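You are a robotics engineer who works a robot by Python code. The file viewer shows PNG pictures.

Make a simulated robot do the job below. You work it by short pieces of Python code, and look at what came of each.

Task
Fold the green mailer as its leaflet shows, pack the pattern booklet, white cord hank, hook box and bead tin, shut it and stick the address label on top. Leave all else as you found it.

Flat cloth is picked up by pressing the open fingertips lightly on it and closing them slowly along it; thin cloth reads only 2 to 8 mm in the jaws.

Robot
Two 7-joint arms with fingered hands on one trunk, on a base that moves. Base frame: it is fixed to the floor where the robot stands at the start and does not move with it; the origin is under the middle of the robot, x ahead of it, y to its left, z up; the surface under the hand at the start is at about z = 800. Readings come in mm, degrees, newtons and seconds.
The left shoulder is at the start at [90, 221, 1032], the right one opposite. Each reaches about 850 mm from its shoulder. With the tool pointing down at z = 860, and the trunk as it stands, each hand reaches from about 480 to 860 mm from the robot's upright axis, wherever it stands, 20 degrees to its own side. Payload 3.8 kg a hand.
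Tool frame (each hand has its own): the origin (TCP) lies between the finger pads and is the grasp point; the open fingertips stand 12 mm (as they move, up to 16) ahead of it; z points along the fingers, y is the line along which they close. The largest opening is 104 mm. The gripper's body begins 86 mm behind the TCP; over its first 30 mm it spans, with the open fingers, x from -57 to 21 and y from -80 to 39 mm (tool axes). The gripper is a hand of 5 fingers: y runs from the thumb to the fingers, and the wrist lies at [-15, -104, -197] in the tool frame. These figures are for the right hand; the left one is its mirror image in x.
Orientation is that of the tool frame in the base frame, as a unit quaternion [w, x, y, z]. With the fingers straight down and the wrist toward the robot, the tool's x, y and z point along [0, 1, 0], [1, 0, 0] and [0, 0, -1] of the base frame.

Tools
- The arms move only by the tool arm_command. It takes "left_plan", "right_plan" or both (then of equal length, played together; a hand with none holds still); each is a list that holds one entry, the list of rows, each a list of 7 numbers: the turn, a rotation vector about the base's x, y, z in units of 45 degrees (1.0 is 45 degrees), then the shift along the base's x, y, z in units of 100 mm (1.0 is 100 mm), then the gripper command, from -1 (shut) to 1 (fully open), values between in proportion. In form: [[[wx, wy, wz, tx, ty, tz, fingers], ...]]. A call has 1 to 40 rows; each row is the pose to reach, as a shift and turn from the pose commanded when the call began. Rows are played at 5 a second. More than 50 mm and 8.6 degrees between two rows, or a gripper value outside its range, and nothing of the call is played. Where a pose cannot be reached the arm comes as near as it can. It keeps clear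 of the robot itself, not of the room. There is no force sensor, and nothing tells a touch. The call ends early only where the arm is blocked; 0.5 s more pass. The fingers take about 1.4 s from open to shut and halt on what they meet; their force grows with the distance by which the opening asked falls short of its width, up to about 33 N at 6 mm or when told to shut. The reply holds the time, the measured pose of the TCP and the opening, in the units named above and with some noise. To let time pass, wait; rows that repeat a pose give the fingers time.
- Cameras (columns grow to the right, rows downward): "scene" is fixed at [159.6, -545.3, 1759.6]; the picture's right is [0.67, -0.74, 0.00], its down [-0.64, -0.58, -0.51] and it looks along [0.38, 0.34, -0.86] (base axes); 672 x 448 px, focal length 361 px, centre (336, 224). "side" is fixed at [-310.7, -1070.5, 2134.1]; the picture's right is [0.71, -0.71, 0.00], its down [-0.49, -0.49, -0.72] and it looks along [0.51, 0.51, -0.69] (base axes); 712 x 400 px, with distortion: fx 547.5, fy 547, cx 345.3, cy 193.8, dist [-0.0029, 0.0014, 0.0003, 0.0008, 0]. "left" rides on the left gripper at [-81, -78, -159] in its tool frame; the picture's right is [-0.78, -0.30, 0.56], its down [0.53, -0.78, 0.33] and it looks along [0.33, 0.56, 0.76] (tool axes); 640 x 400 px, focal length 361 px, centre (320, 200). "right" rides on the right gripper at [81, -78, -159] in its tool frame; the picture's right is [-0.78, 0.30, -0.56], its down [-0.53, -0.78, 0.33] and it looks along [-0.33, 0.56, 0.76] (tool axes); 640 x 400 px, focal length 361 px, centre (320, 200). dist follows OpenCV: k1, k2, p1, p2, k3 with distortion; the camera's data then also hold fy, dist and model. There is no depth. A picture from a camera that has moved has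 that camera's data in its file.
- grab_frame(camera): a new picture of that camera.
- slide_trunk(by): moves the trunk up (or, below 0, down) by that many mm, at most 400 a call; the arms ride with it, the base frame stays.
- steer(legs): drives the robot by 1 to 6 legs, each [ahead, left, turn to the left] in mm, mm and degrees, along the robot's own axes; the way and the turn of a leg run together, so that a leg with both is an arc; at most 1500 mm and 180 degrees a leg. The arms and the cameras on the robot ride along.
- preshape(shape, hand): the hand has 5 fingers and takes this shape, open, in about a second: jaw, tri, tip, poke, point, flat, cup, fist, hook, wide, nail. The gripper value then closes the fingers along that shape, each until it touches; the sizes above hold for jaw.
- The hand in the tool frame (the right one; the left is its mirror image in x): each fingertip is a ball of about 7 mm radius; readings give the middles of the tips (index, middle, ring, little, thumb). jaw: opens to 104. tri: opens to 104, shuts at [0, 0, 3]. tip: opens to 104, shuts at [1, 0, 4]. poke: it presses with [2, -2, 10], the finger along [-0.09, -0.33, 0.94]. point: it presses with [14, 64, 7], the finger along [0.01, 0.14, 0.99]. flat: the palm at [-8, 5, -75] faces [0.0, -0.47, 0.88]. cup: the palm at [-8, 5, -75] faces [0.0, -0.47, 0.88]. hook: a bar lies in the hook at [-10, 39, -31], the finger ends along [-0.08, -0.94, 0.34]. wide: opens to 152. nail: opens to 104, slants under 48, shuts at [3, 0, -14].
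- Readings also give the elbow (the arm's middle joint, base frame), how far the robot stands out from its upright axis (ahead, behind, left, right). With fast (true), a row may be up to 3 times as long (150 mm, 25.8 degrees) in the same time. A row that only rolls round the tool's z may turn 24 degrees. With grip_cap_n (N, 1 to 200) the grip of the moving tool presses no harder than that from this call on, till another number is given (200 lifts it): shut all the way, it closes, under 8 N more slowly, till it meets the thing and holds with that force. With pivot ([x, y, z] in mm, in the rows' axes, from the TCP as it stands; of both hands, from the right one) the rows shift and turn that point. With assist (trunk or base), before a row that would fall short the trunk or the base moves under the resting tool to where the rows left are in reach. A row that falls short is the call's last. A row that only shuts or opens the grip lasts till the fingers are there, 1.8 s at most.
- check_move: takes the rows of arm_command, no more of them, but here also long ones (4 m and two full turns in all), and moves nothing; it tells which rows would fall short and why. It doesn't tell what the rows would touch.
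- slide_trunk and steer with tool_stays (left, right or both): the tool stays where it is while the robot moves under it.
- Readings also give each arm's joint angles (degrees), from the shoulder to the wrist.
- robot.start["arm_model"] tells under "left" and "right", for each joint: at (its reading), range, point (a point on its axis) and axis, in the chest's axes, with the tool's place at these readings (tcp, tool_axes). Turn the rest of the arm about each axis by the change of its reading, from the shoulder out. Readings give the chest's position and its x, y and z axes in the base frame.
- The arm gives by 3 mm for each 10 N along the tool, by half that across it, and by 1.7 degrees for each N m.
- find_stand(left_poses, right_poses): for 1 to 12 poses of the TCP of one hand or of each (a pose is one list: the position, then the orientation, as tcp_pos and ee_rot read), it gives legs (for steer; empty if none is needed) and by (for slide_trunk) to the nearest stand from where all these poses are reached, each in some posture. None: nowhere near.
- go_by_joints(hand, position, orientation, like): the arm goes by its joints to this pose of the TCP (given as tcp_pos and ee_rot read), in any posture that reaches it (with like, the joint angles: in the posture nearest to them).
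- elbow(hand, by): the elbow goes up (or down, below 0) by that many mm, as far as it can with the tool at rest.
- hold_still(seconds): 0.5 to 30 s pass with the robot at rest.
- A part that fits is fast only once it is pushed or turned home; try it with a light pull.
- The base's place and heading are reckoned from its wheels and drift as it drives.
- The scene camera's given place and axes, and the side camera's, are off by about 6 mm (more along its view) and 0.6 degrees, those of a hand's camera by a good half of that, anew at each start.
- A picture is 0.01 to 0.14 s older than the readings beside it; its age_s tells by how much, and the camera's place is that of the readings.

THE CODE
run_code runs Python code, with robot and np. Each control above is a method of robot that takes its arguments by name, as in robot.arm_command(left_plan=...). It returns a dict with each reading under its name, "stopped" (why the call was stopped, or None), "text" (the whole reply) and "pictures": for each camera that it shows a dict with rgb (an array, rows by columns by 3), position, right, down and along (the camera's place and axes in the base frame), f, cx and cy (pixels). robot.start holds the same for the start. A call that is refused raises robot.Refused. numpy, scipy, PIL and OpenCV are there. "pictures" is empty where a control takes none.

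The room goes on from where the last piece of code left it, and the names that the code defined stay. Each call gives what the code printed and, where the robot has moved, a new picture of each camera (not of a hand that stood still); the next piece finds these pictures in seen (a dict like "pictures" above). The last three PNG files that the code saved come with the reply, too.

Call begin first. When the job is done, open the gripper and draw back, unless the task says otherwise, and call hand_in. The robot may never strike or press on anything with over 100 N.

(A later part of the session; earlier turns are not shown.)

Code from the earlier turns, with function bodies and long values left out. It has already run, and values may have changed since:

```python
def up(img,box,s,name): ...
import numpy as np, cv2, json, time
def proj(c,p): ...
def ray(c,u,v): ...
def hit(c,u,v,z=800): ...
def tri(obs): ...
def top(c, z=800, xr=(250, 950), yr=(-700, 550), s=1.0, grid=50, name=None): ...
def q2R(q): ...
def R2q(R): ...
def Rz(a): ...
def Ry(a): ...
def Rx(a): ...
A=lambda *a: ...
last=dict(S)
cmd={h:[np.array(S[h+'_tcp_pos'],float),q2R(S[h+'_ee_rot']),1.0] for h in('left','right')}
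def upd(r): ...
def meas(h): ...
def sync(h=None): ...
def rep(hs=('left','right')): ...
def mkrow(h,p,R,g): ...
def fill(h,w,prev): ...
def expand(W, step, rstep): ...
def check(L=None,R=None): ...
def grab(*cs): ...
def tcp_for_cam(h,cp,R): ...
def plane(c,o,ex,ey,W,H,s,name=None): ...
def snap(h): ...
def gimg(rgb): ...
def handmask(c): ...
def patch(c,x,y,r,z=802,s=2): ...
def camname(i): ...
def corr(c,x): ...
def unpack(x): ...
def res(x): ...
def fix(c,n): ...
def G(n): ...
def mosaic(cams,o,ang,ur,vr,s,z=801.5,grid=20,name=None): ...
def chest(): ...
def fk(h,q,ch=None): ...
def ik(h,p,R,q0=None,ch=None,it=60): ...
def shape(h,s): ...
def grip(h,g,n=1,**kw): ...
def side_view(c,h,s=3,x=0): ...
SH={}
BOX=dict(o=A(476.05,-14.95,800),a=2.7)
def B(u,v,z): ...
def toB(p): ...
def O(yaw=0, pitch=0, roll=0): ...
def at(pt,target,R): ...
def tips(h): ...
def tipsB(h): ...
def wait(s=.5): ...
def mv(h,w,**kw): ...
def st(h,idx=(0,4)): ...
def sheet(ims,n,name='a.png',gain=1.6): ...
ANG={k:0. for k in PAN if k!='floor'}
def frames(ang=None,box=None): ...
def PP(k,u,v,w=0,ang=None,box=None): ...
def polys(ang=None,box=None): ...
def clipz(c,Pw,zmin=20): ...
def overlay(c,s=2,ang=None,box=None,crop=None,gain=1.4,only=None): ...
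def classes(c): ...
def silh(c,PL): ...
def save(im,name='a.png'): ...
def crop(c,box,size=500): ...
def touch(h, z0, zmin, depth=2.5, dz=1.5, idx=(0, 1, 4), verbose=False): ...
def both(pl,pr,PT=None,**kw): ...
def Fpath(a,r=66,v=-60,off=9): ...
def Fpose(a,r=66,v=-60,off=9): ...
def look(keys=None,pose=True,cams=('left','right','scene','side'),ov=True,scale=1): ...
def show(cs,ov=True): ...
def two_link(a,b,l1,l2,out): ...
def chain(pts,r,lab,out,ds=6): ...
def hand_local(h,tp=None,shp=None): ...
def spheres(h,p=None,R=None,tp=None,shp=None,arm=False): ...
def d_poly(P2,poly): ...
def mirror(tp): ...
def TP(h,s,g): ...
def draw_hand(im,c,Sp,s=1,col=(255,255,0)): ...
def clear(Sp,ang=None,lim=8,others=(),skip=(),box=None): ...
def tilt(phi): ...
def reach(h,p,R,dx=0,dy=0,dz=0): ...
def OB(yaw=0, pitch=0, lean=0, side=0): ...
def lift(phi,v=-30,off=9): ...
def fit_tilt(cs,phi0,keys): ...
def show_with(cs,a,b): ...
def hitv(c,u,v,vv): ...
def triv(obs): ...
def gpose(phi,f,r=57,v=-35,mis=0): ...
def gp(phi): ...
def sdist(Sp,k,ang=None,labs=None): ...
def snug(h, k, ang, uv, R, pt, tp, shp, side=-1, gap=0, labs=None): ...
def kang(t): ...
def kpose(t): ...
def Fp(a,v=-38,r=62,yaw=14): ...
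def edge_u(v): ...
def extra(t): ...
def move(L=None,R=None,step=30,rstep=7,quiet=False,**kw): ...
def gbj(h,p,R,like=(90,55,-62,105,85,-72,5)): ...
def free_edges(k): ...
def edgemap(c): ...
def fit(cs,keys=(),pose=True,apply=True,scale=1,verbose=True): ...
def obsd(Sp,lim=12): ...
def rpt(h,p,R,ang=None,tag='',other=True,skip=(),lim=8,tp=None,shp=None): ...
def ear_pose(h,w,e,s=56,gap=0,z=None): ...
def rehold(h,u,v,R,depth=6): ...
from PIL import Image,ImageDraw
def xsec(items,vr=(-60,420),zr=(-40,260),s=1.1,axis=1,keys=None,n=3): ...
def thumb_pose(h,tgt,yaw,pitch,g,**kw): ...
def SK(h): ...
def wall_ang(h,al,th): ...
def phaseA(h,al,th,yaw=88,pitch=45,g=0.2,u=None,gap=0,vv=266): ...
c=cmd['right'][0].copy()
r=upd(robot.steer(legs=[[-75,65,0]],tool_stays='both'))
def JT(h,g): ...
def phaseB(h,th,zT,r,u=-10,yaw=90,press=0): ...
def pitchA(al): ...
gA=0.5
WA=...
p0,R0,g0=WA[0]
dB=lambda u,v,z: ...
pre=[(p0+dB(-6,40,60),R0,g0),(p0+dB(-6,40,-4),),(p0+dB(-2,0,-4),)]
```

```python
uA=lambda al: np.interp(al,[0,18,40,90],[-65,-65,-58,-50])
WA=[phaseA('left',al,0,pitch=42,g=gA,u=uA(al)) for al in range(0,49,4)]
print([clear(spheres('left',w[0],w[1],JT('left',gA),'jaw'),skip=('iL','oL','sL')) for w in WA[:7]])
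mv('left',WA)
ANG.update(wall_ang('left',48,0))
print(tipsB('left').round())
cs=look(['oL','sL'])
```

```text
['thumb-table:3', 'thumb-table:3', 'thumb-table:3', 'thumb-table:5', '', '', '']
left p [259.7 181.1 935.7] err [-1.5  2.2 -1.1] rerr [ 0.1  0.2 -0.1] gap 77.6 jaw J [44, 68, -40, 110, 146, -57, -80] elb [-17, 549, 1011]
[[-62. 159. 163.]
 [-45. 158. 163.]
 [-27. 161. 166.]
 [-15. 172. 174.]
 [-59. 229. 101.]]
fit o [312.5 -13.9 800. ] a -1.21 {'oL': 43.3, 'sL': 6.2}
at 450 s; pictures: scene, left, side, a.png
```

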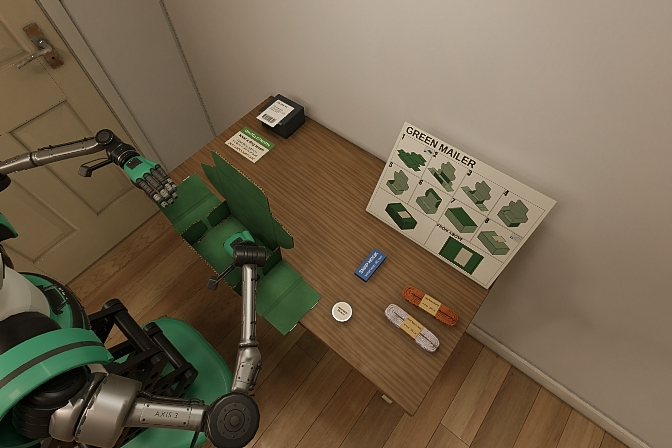

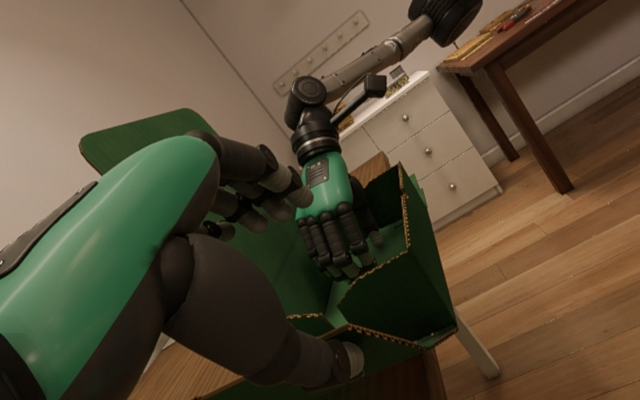

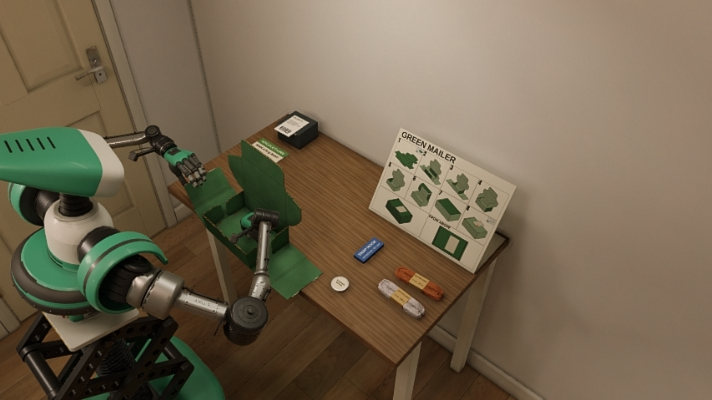

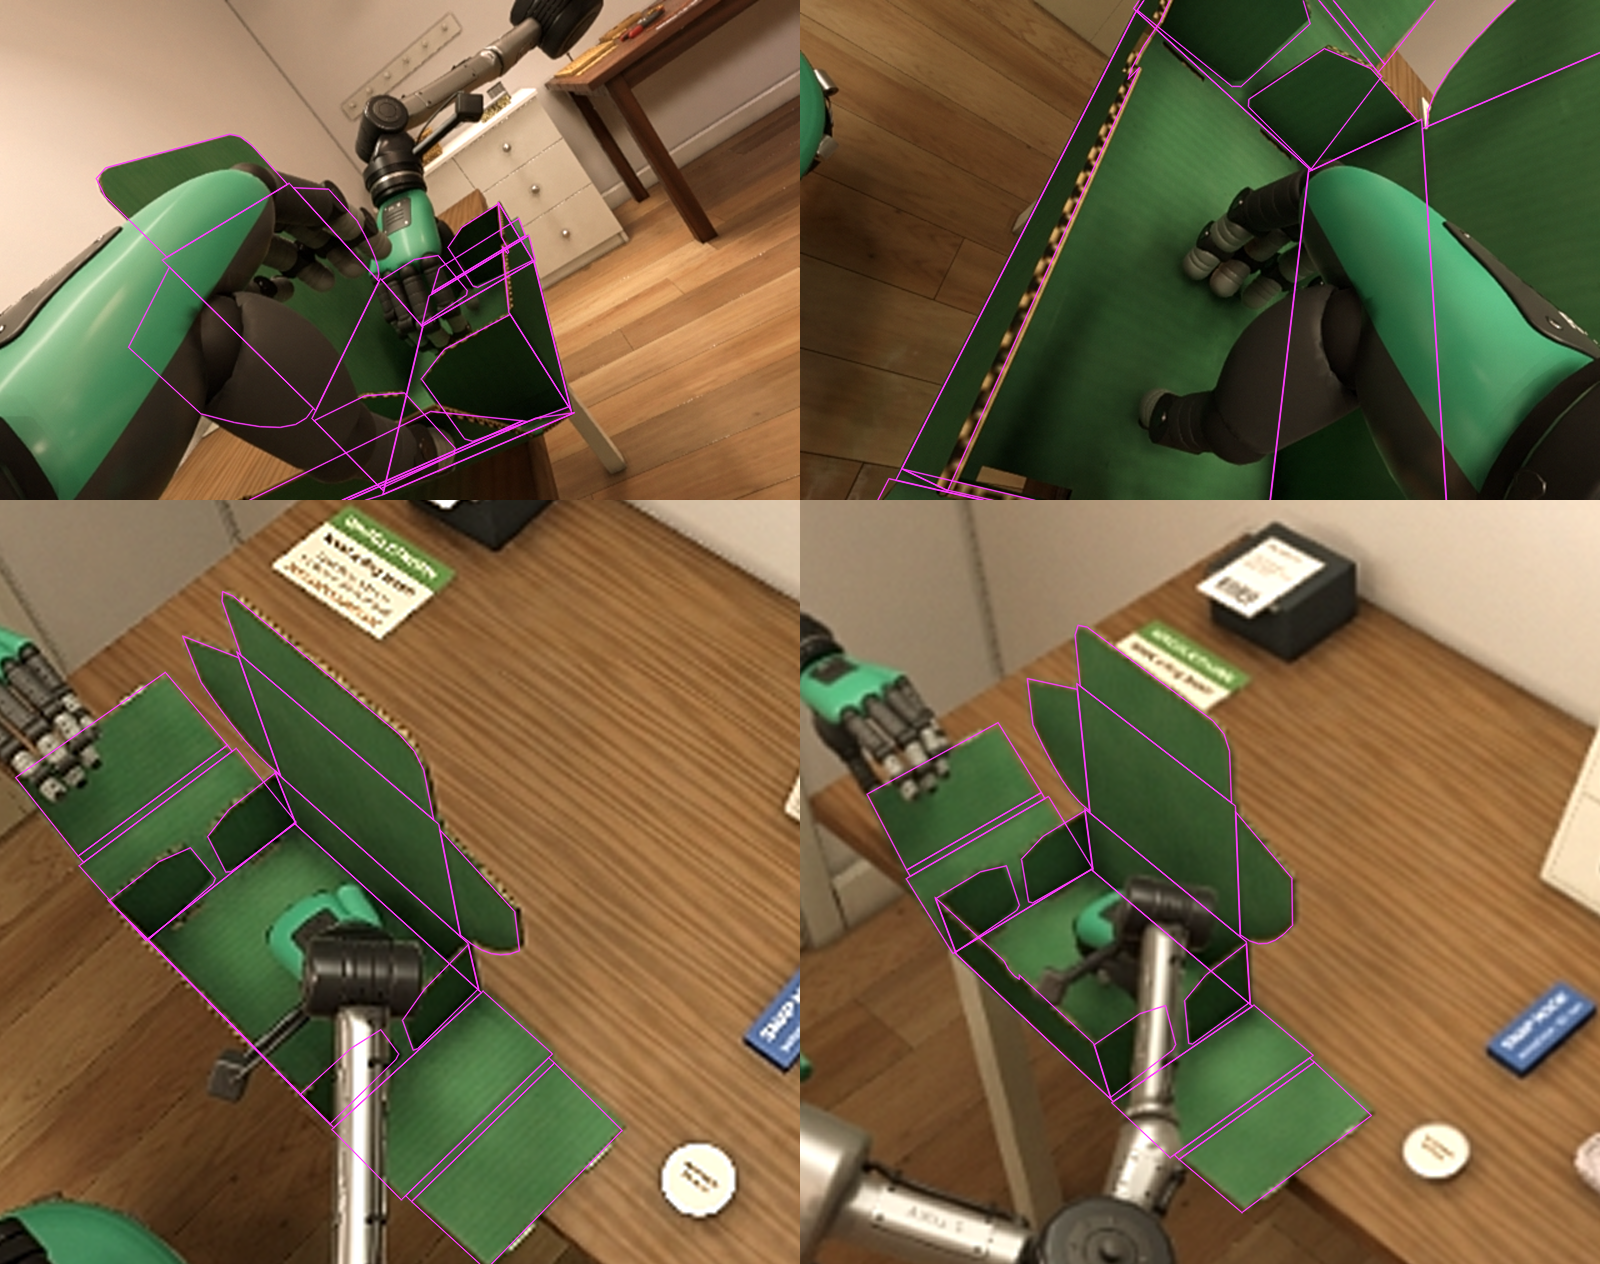

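```python
WA=[phaseA('left',al,6,pitch=42,g=gA,u=uA(al)) for al in range(50,91,8)]+[phaseA('left',90,th,pitch=42,g=gA,u=-48,vv=264) for th in (16,28,40,52,64)]
mv('left',WA)
mid={n:G(n) for n in ('right','scene')}
back=[phaseA('left',90,th,pitch=42,g=gA,u=-48,vv=264) for th in (50,35)]+[phaseA('left',al,28,pitch=42,g=gA,u=-48,vv=264) for al in range(84,29,-9)]
mv('left',back)
ANG.update({'oL':48,'sL':28,'iL':3})
cs=look(['oL','sL','F','K','eFL','eKL'])
Image.fromarray(np.hstack([np.array(Image.fromarray(mid['right']['rgb']).resize((800,500))),np.array(Image.fromarray(mid['scene']['rgb'][140:320,140:330]).resize((528,500),Image.LANCZOS))])).save('c.png')
```

```text
left p [263.7  19.2 949.3] err [-2.4  1.4 -0.2] rerr [ 0.3  0.1 -0.1] gap 78.3 jaw J [60, 46, -56, 112, 123, -41, -57] elb [69, 478, 976]
left p [270.3 186.4 924.6] err [ 0.7  2.2 -0.7] rerr [ 0.1 -0.   0.1] gap 77.7 jaw J [44, 66, -40, 107, 146, -59, -82] elb [-15, 545, 1004]
fit o [312.7 -14.9 800. ] a -1.22 {'oL': 55.6, 'sL': 25.7, 'F': 84.9, 'K': 88.1, 'eFL': 86.0, 'eKL': 87.7}
at 455 s; pictures: scene, right, left, side, a.png, c.png
```

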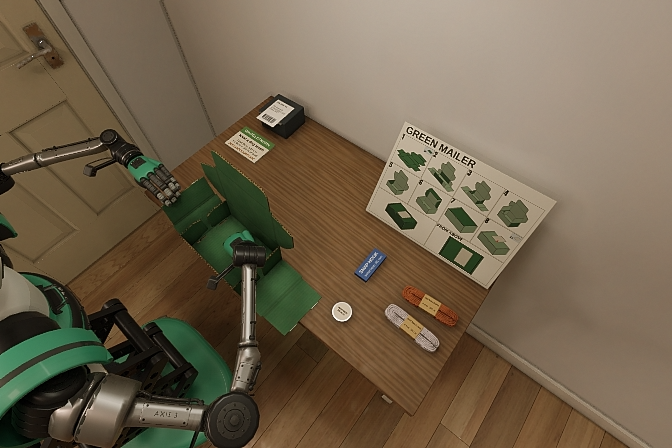

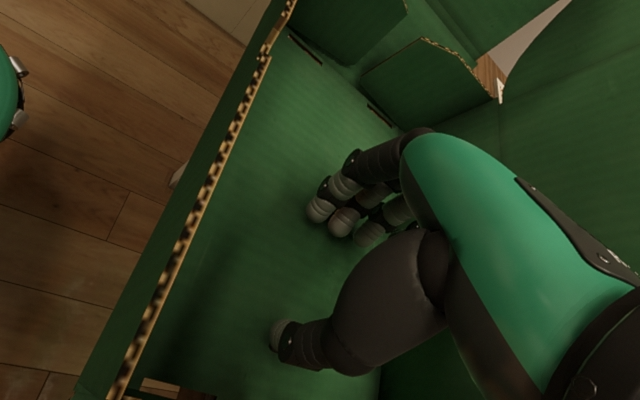

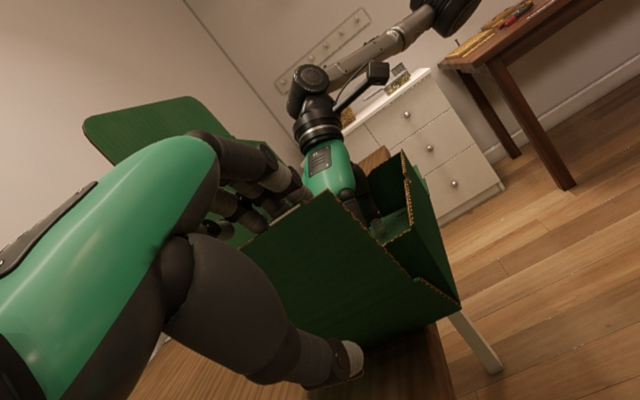

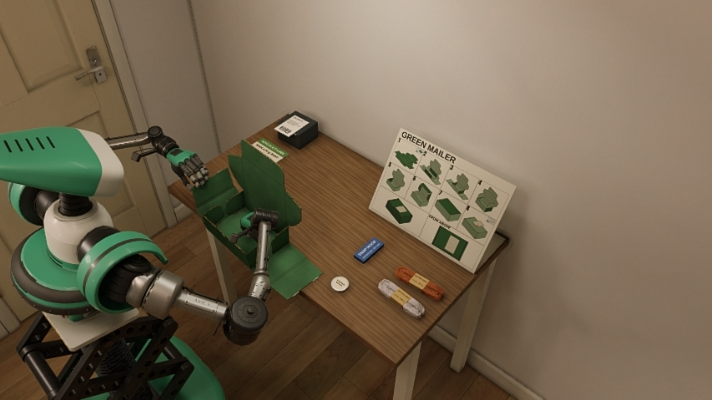

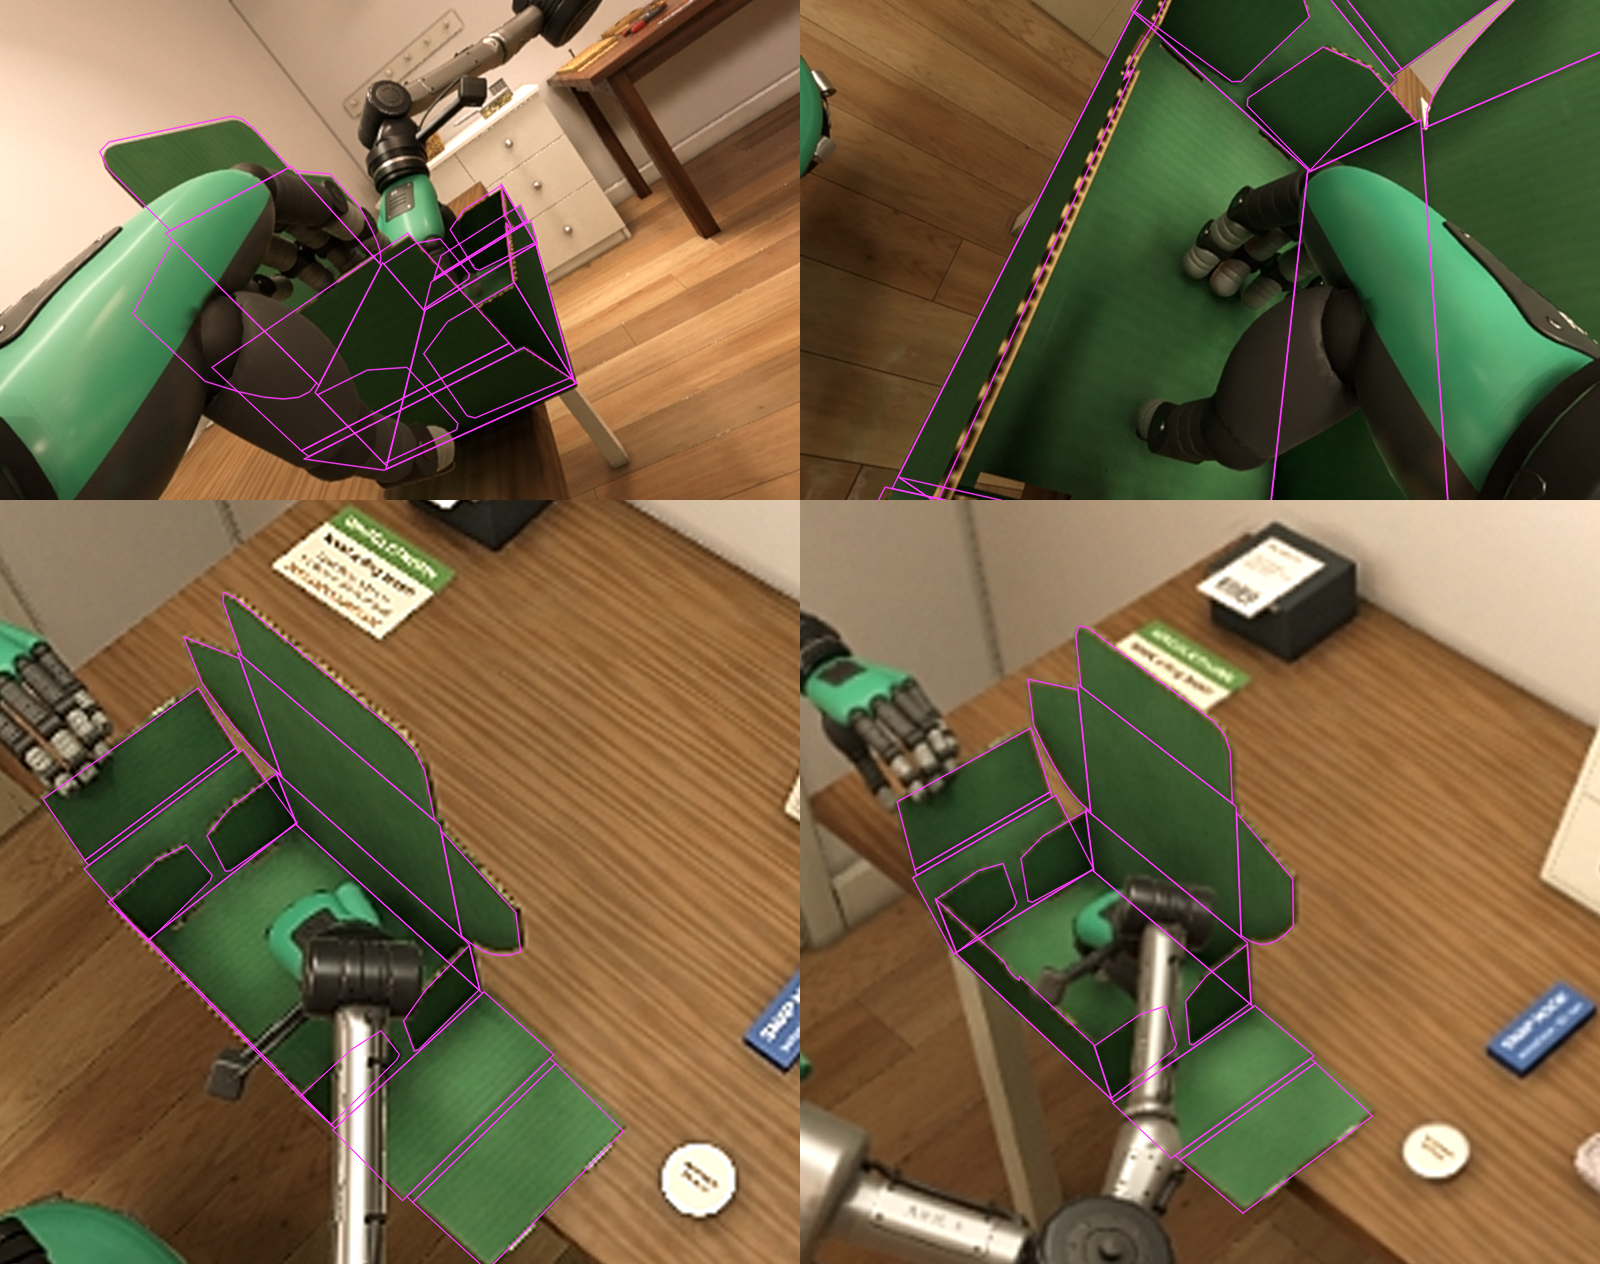

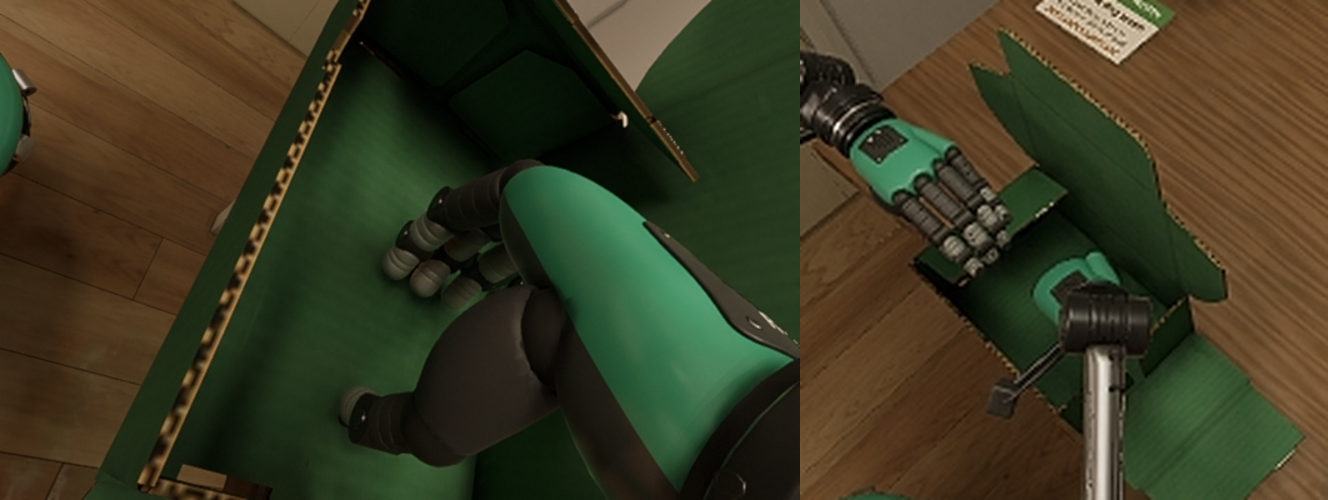

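```python
print(tipsB('left').round(), toB(PP('iL',0,281)).round())
c=cmd['left'][0].copy()
def preB(h,al,th,pitch,g,u=-10,r=50,gap=0,yaw=90):
    sg=1 if h=='left' else -1; R=OB(-sg*yaw,pitch); tp=JT(h,g)
    return snug(h,'i'+SK(h),wall_ang(h,al,th),(u,sg*(204.5+r)),R,np.array(tp[0])*[0,1,1],tp,'jaw',labs=[0,1,2],gap=gap),R,g
zT=lambda th: np.interp(th,[50,90,120,150,180],[55,52,46,38,32]); rr=lambda th: np.interp(th,[50,90,120,150,180],[50,52,54,52,48])
b0=phaseB('left',50,zT(50),rr(50)); print(b0[2:],toB(b0[0]))
a0=preB('left',55.6,29,b0[3],b0[2],gap=10)
mv('left',[(c+dB(0,0,28),),(c+dB(10,60,32),),(a0[0]+dB(0,25,15),a0[1],a0[2]),a0])
print(tipsB('left').round())
cs=look(['oL','sL'])
it=[]
for al,th in((55.6,29),(70,38),(82,45),(90,50)):
    p,R,g=preB('left',al,th,b0[3],b0[2]); ang=wall_ang('left',al,th)
    rpt('left',p,R,ang,tag=f'pre {al} {toB(p).round()}',tp=JT('left',g),shp='jaw')
for th in (50,70,90,110,130,150,165,180):
    p,R,g,pi=phaseB('left',th,zT(th),rr(th)); ang=wall_ang('left',90,th)
    rpt('left',p,R,ang,tag=f'B {th} pitch {pi:.0f} g {g:.2f} {toB(p).round()}',tp=JT('left',g),shp='jaw')
```

```text
[[-51. 163. 153.]
 [-34. 163. 152.]
 [-17. 167. 155.]
 [ -4. 178. 165.]
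 [-48. 233.  91.]] [ -0. 172. 149.]
(0.33964760459124377, np.float64(55.581703069929084)) [-10.2        106.48110637  90.98387022]
left p [304.5 199.6 888.1] err [-2.7  1.4 -1. ] rerr [-0.1 -0.   0.2] gap 68.5 jaw J [34, 47, -27, 87, 143, -75, -89] elb [2, 488, 927]
[[-19. 187. 121.]
 [ -2. 188. 121.]
 [ 14. 190. 124.]
 [ 30. 201. 132.]
 [-13. 236.  51.]]
fit o [312.9 -15.3 800. ] a -1.12 {'oL': 59.0, 'sL': 19.9}
pre 55.6 [-10. 203.  90.] ok[33, 43, -23, 88, 138, -76, -86] index-iL-:-0 middle-iL-:-1 ring-iL-:1 
pre 70 [-10. 162. 100.] ok[34, 40, -25, 92, 136, -70, -83] index-iL-:-0 middle-iL-:-1 ring-iL-:2 
pre 82 [-10. 128.  98.] ok[36, 38, -29, 93, 133, -66, -82] index-iL-:-0 middle-iL-:-0 ring-iL-:3 
pre 90 [-10. 107.  91.] ok[36, 36, -31, 93, 132, -64, -83] thumb-eFL-:-2 thumb-oL-:0 index-iL-:-0 middle-iL-:-0 ring-iL-:3 
B 50 pitch 56 g 0.34 [-10. 106.  91.] ok[36, 36, -31, 93, 132, -64, -83] thumb-eFL-:-2 thumb-oL-:0 index-iL-:-0 middle-iL-:-0 ring-iL-:3 
B 70 pitch 42 g 0.31 [-10.  99.  83.] ok[46, 42, -42, 97, 125, -58, -74] thumb-eFL-:-2 thumb-oL-:0 index-iL-:-0 middle-iL-:-0 ring-iL-:3 
B 90 pitch 29 g 0.23 [-10.  95.  73.] ok[58, 45, -54, 100, 116, -56, -61] thumb-eFL-:-2 thumb-oL-:0 index-iL-:-0 middle-iL-:-0 ring-iL-:3 
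B 110 pitch 18 g 0.13 [-10.  94.  62.] ok[66, 44, -62, 101, 107, -58, -51] thumb-eFL-:-2 thumb-oL-:0 index-iL-:-0 middle-iL-:-0 ring-iL-:3 middle-OTHER middle:36 
B 130 pitch 9 g -0.05 [-10.  97.  51.] ok[72, 42, -67, 101, 100, -61, -44] thumb-eFL-:-2 thumb-oL-:0 index-iL-:-0 middle-iL-:-0 ring-iL-:3 middle-OTHER middle:36 
B 150 pitch 2 g -0.31 [-10. 103.  42.] ok[76, 41, -70, 100, 96, -64, -40] thumb-eFL-:-2 thumb-oL-:0 index-iL-:-0 middle-iL-:0 ring-iL-:3 middle-OTHER middle:35 
B 165 pitch -1 g -0.54 [-10. 109.  38.] ok[77, 40, -72, 100, 94, -66, -38] thumb-eFL-:-2 thumb-oL-:0 thumb-sL-:7 index-iL-:0 middle-iL-:0 ring-iL-:3 little-iL-:7 middle-OTHER middle:40 
B 180 pitch 1 g -0.79 [-10. 115.  35.] ok[75, 42, -70, 101, 96, -65, -41] thumb-eFL-:-2 middle-eKL+:8 ring-eKL+:8 index-oL+:7 middle-oL+:7 thumb-oL-:0 index-iL-:0 middle-iL-:1 ring-iL-:2 little-iL-:3 thumb-iL+:7
at 457 s; pictures: scene, right, left, side, a.png
```

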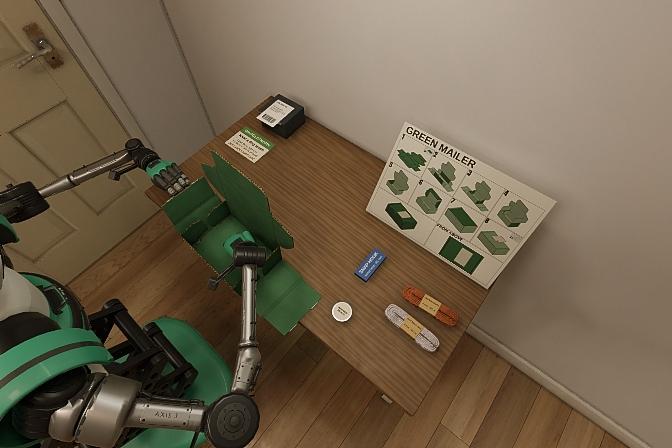

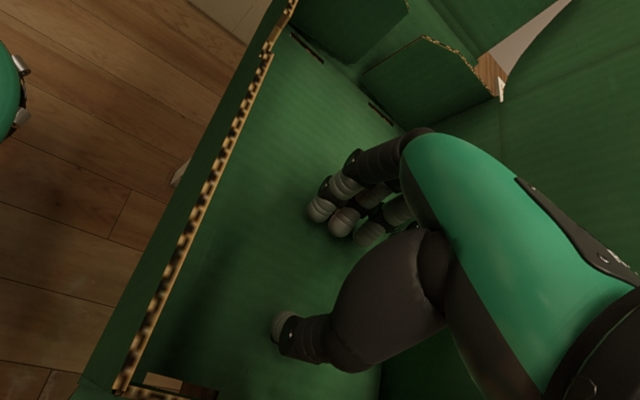

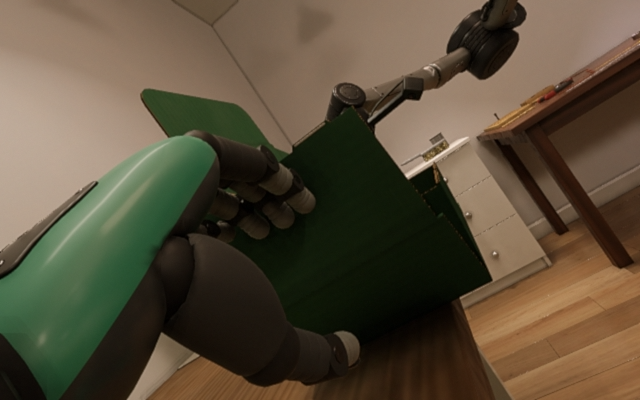

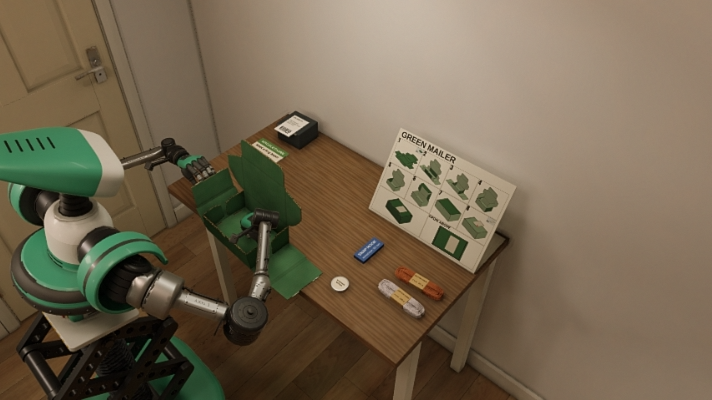

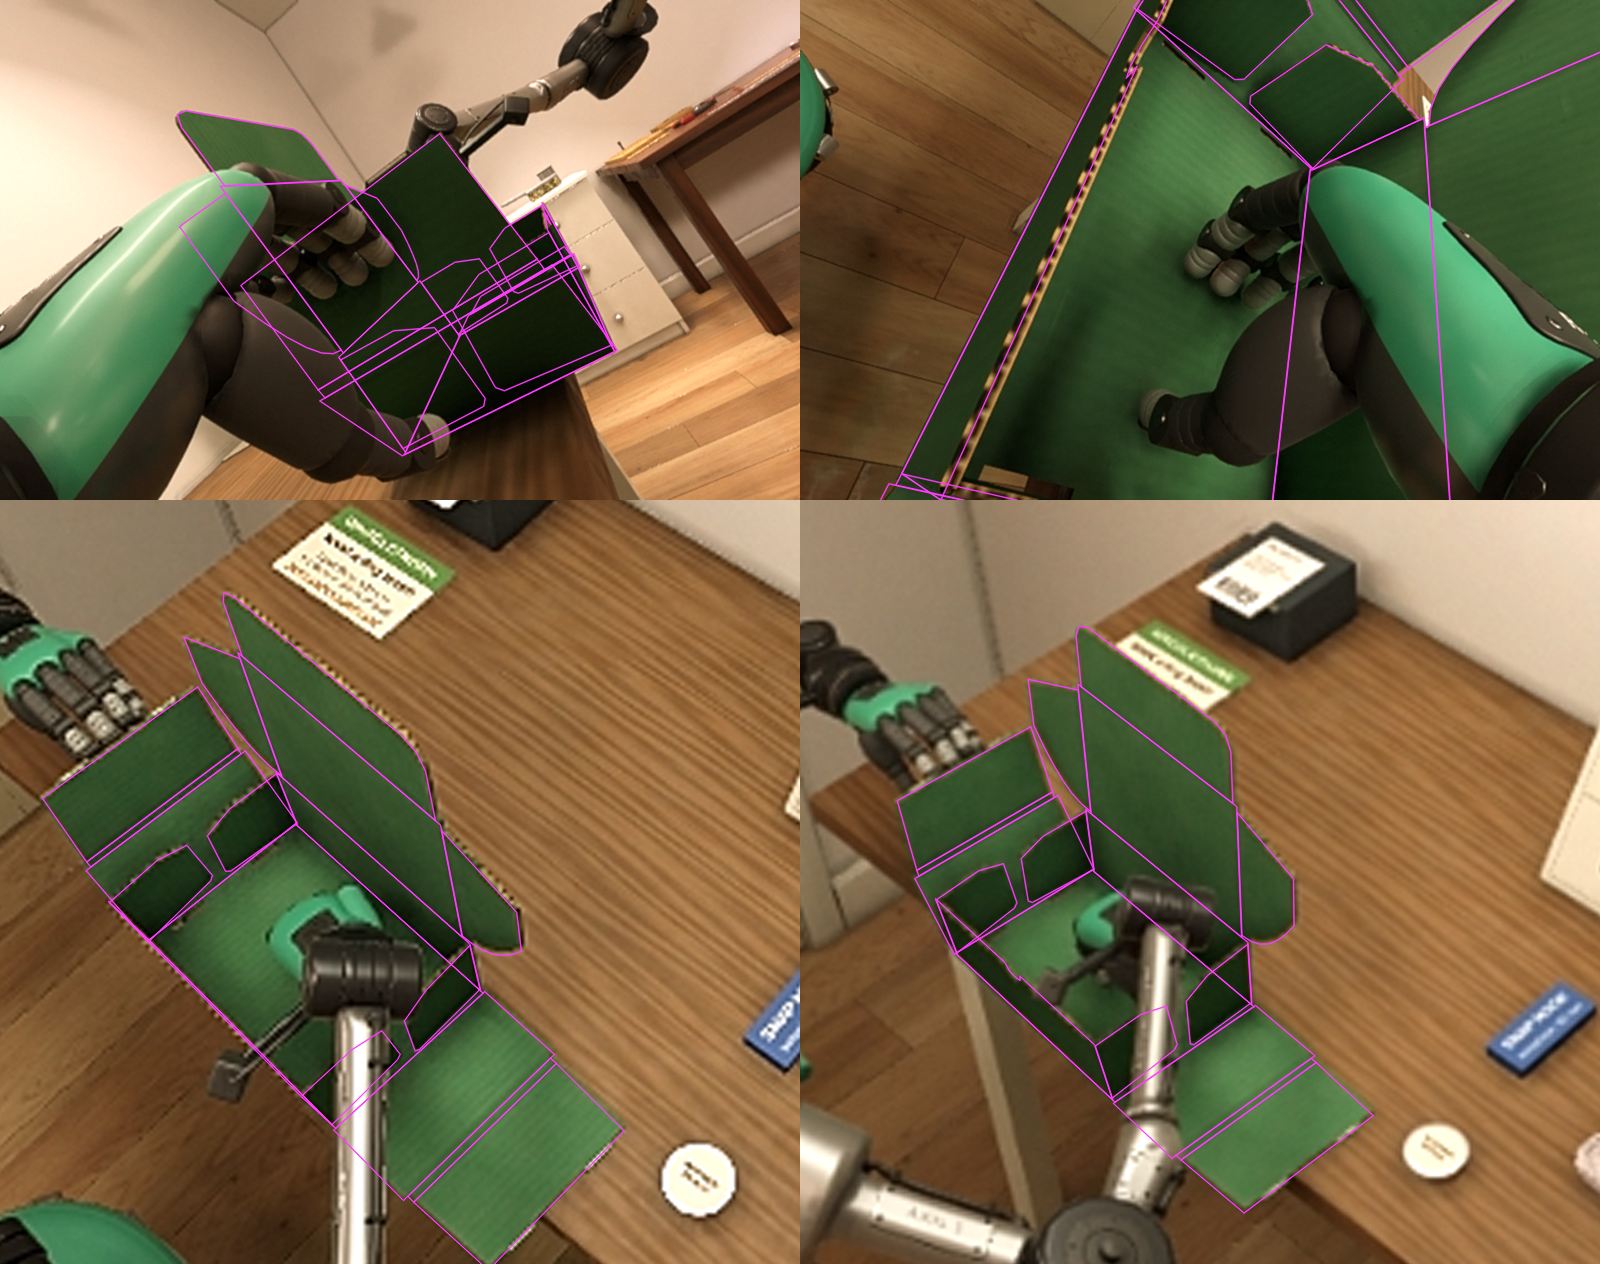

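```python
prs=lambda th: np.interp(th,[50,110,180],[-1.5,0,0])
W=[preB('left',al,th,b0[3],b0[2]) for al,th in((58,24),(68,35),(78,43),(85,47))]
for th in (50,60,70,80,90,100,110,120,130):
    p,R,g,pi=phaseB('left',th,zT(th),rr(th),press=prs(th)); W.append((p,R,g))
mv('left',W,rstep=8)
ANG.update(wall_ang('left',90,130))
print(tipsB('left').round())
cs=look()
```

```text
left p [304.   83.3 851. ] err [-0.6  1.5 -0. ] rerr [-0.1  0.   0.2] gap 49.8 jaw J [66, 40, -59, 101, 95, -65, -43] elb [100, 456, 982]
[[-17.  64.  52.]
 [  0.  65.  51.]
 [ 16.  68.  55.]
 [ 32.  68.  68.]
 [-11. 125.  45.]]
at 461 s; pictures: scene, left, side, a.png
```

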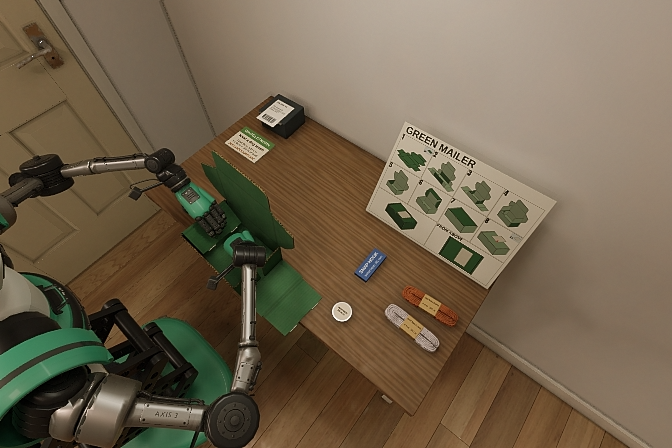

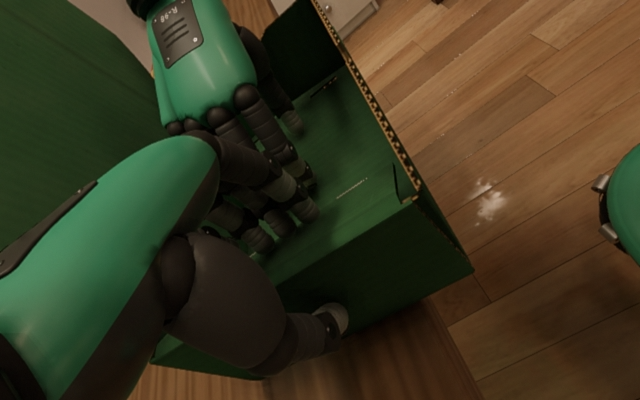

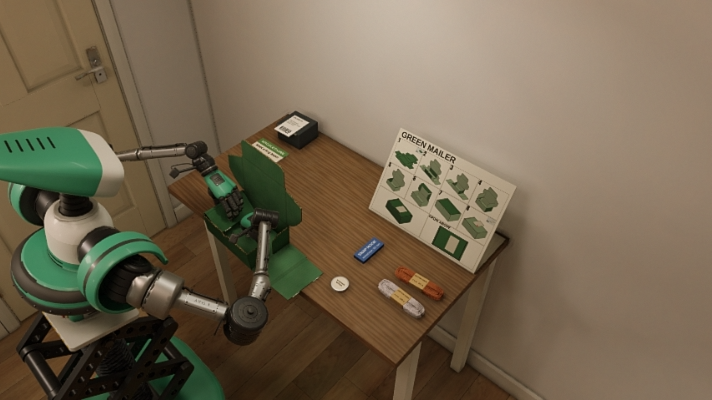

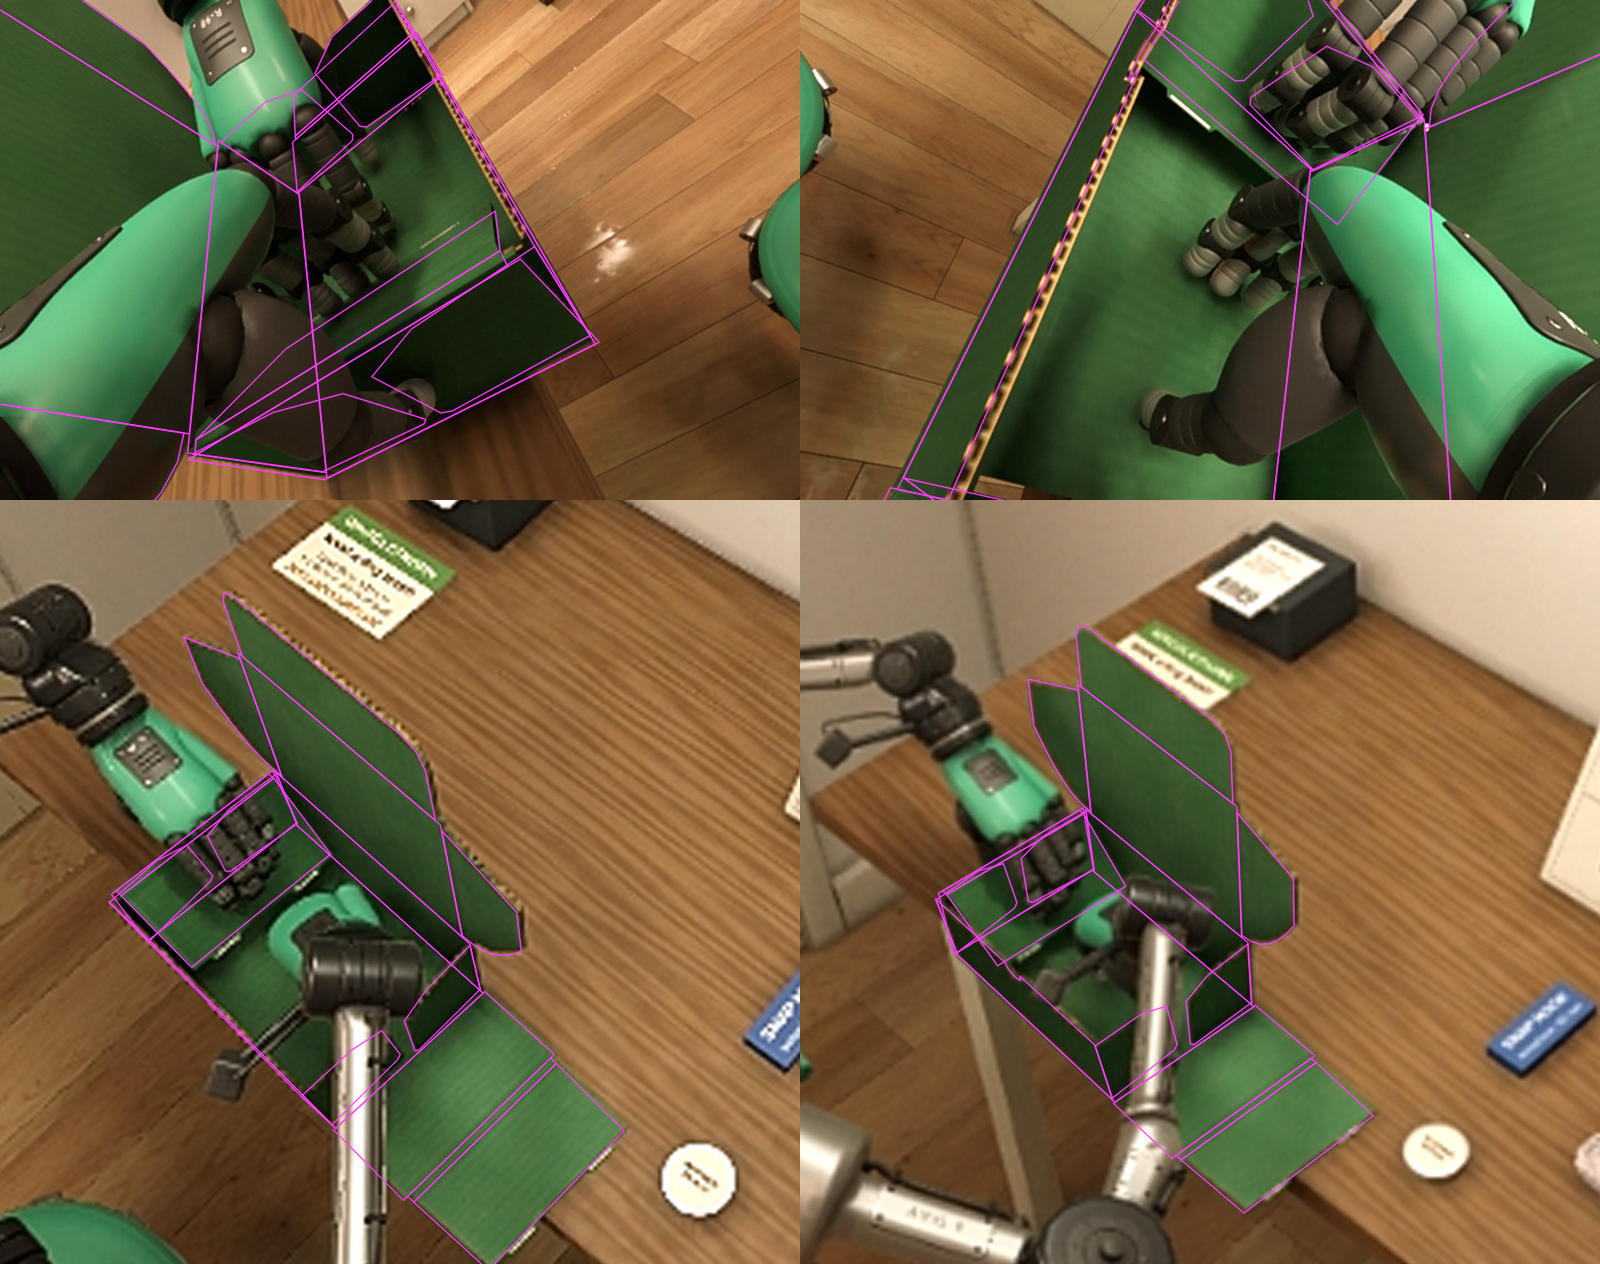

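```python
W=[]
for th in (140,150,160,170,180):
    p,R,g,pi=phaseB('left',th,zT(th),rr(th),press=-1.5); W.append((p,R,g))
W+=[(B(-10,114.5,33),OB(-90,0),-1.0)]*3
mv('left',W,rstep=8,grip_cap_n=14)
ANG.update(wall_ang('left',90,180))
print(tipsB('left').round(1))
cs=look()
Image.fromarray(cs['right']['rgb'][:200,160:480]).resize((1280,800),Image.LANCZOS).point(lambda x:min(255,x*2.2)).save('c.png')
```

```text
left p [302.9  98.9 835.7] err [-2.3 -0.5  2.7] rerr [-0.5  0.1  0.2] gap 30.0 jaw J [69, 40, -62, 101, 90, -70, -39] elb [108, 452, 986]
[[-18.3  89.8  31.6]
 [ -0.9  88.7  32. ]
 [ 15.4  87.5  36.3]
 [ 30.7  91.8  47.6]
 [-13.3 124.6  34.3]]
at 463 s; pictures: scene, left, side, a.png, c.png
```

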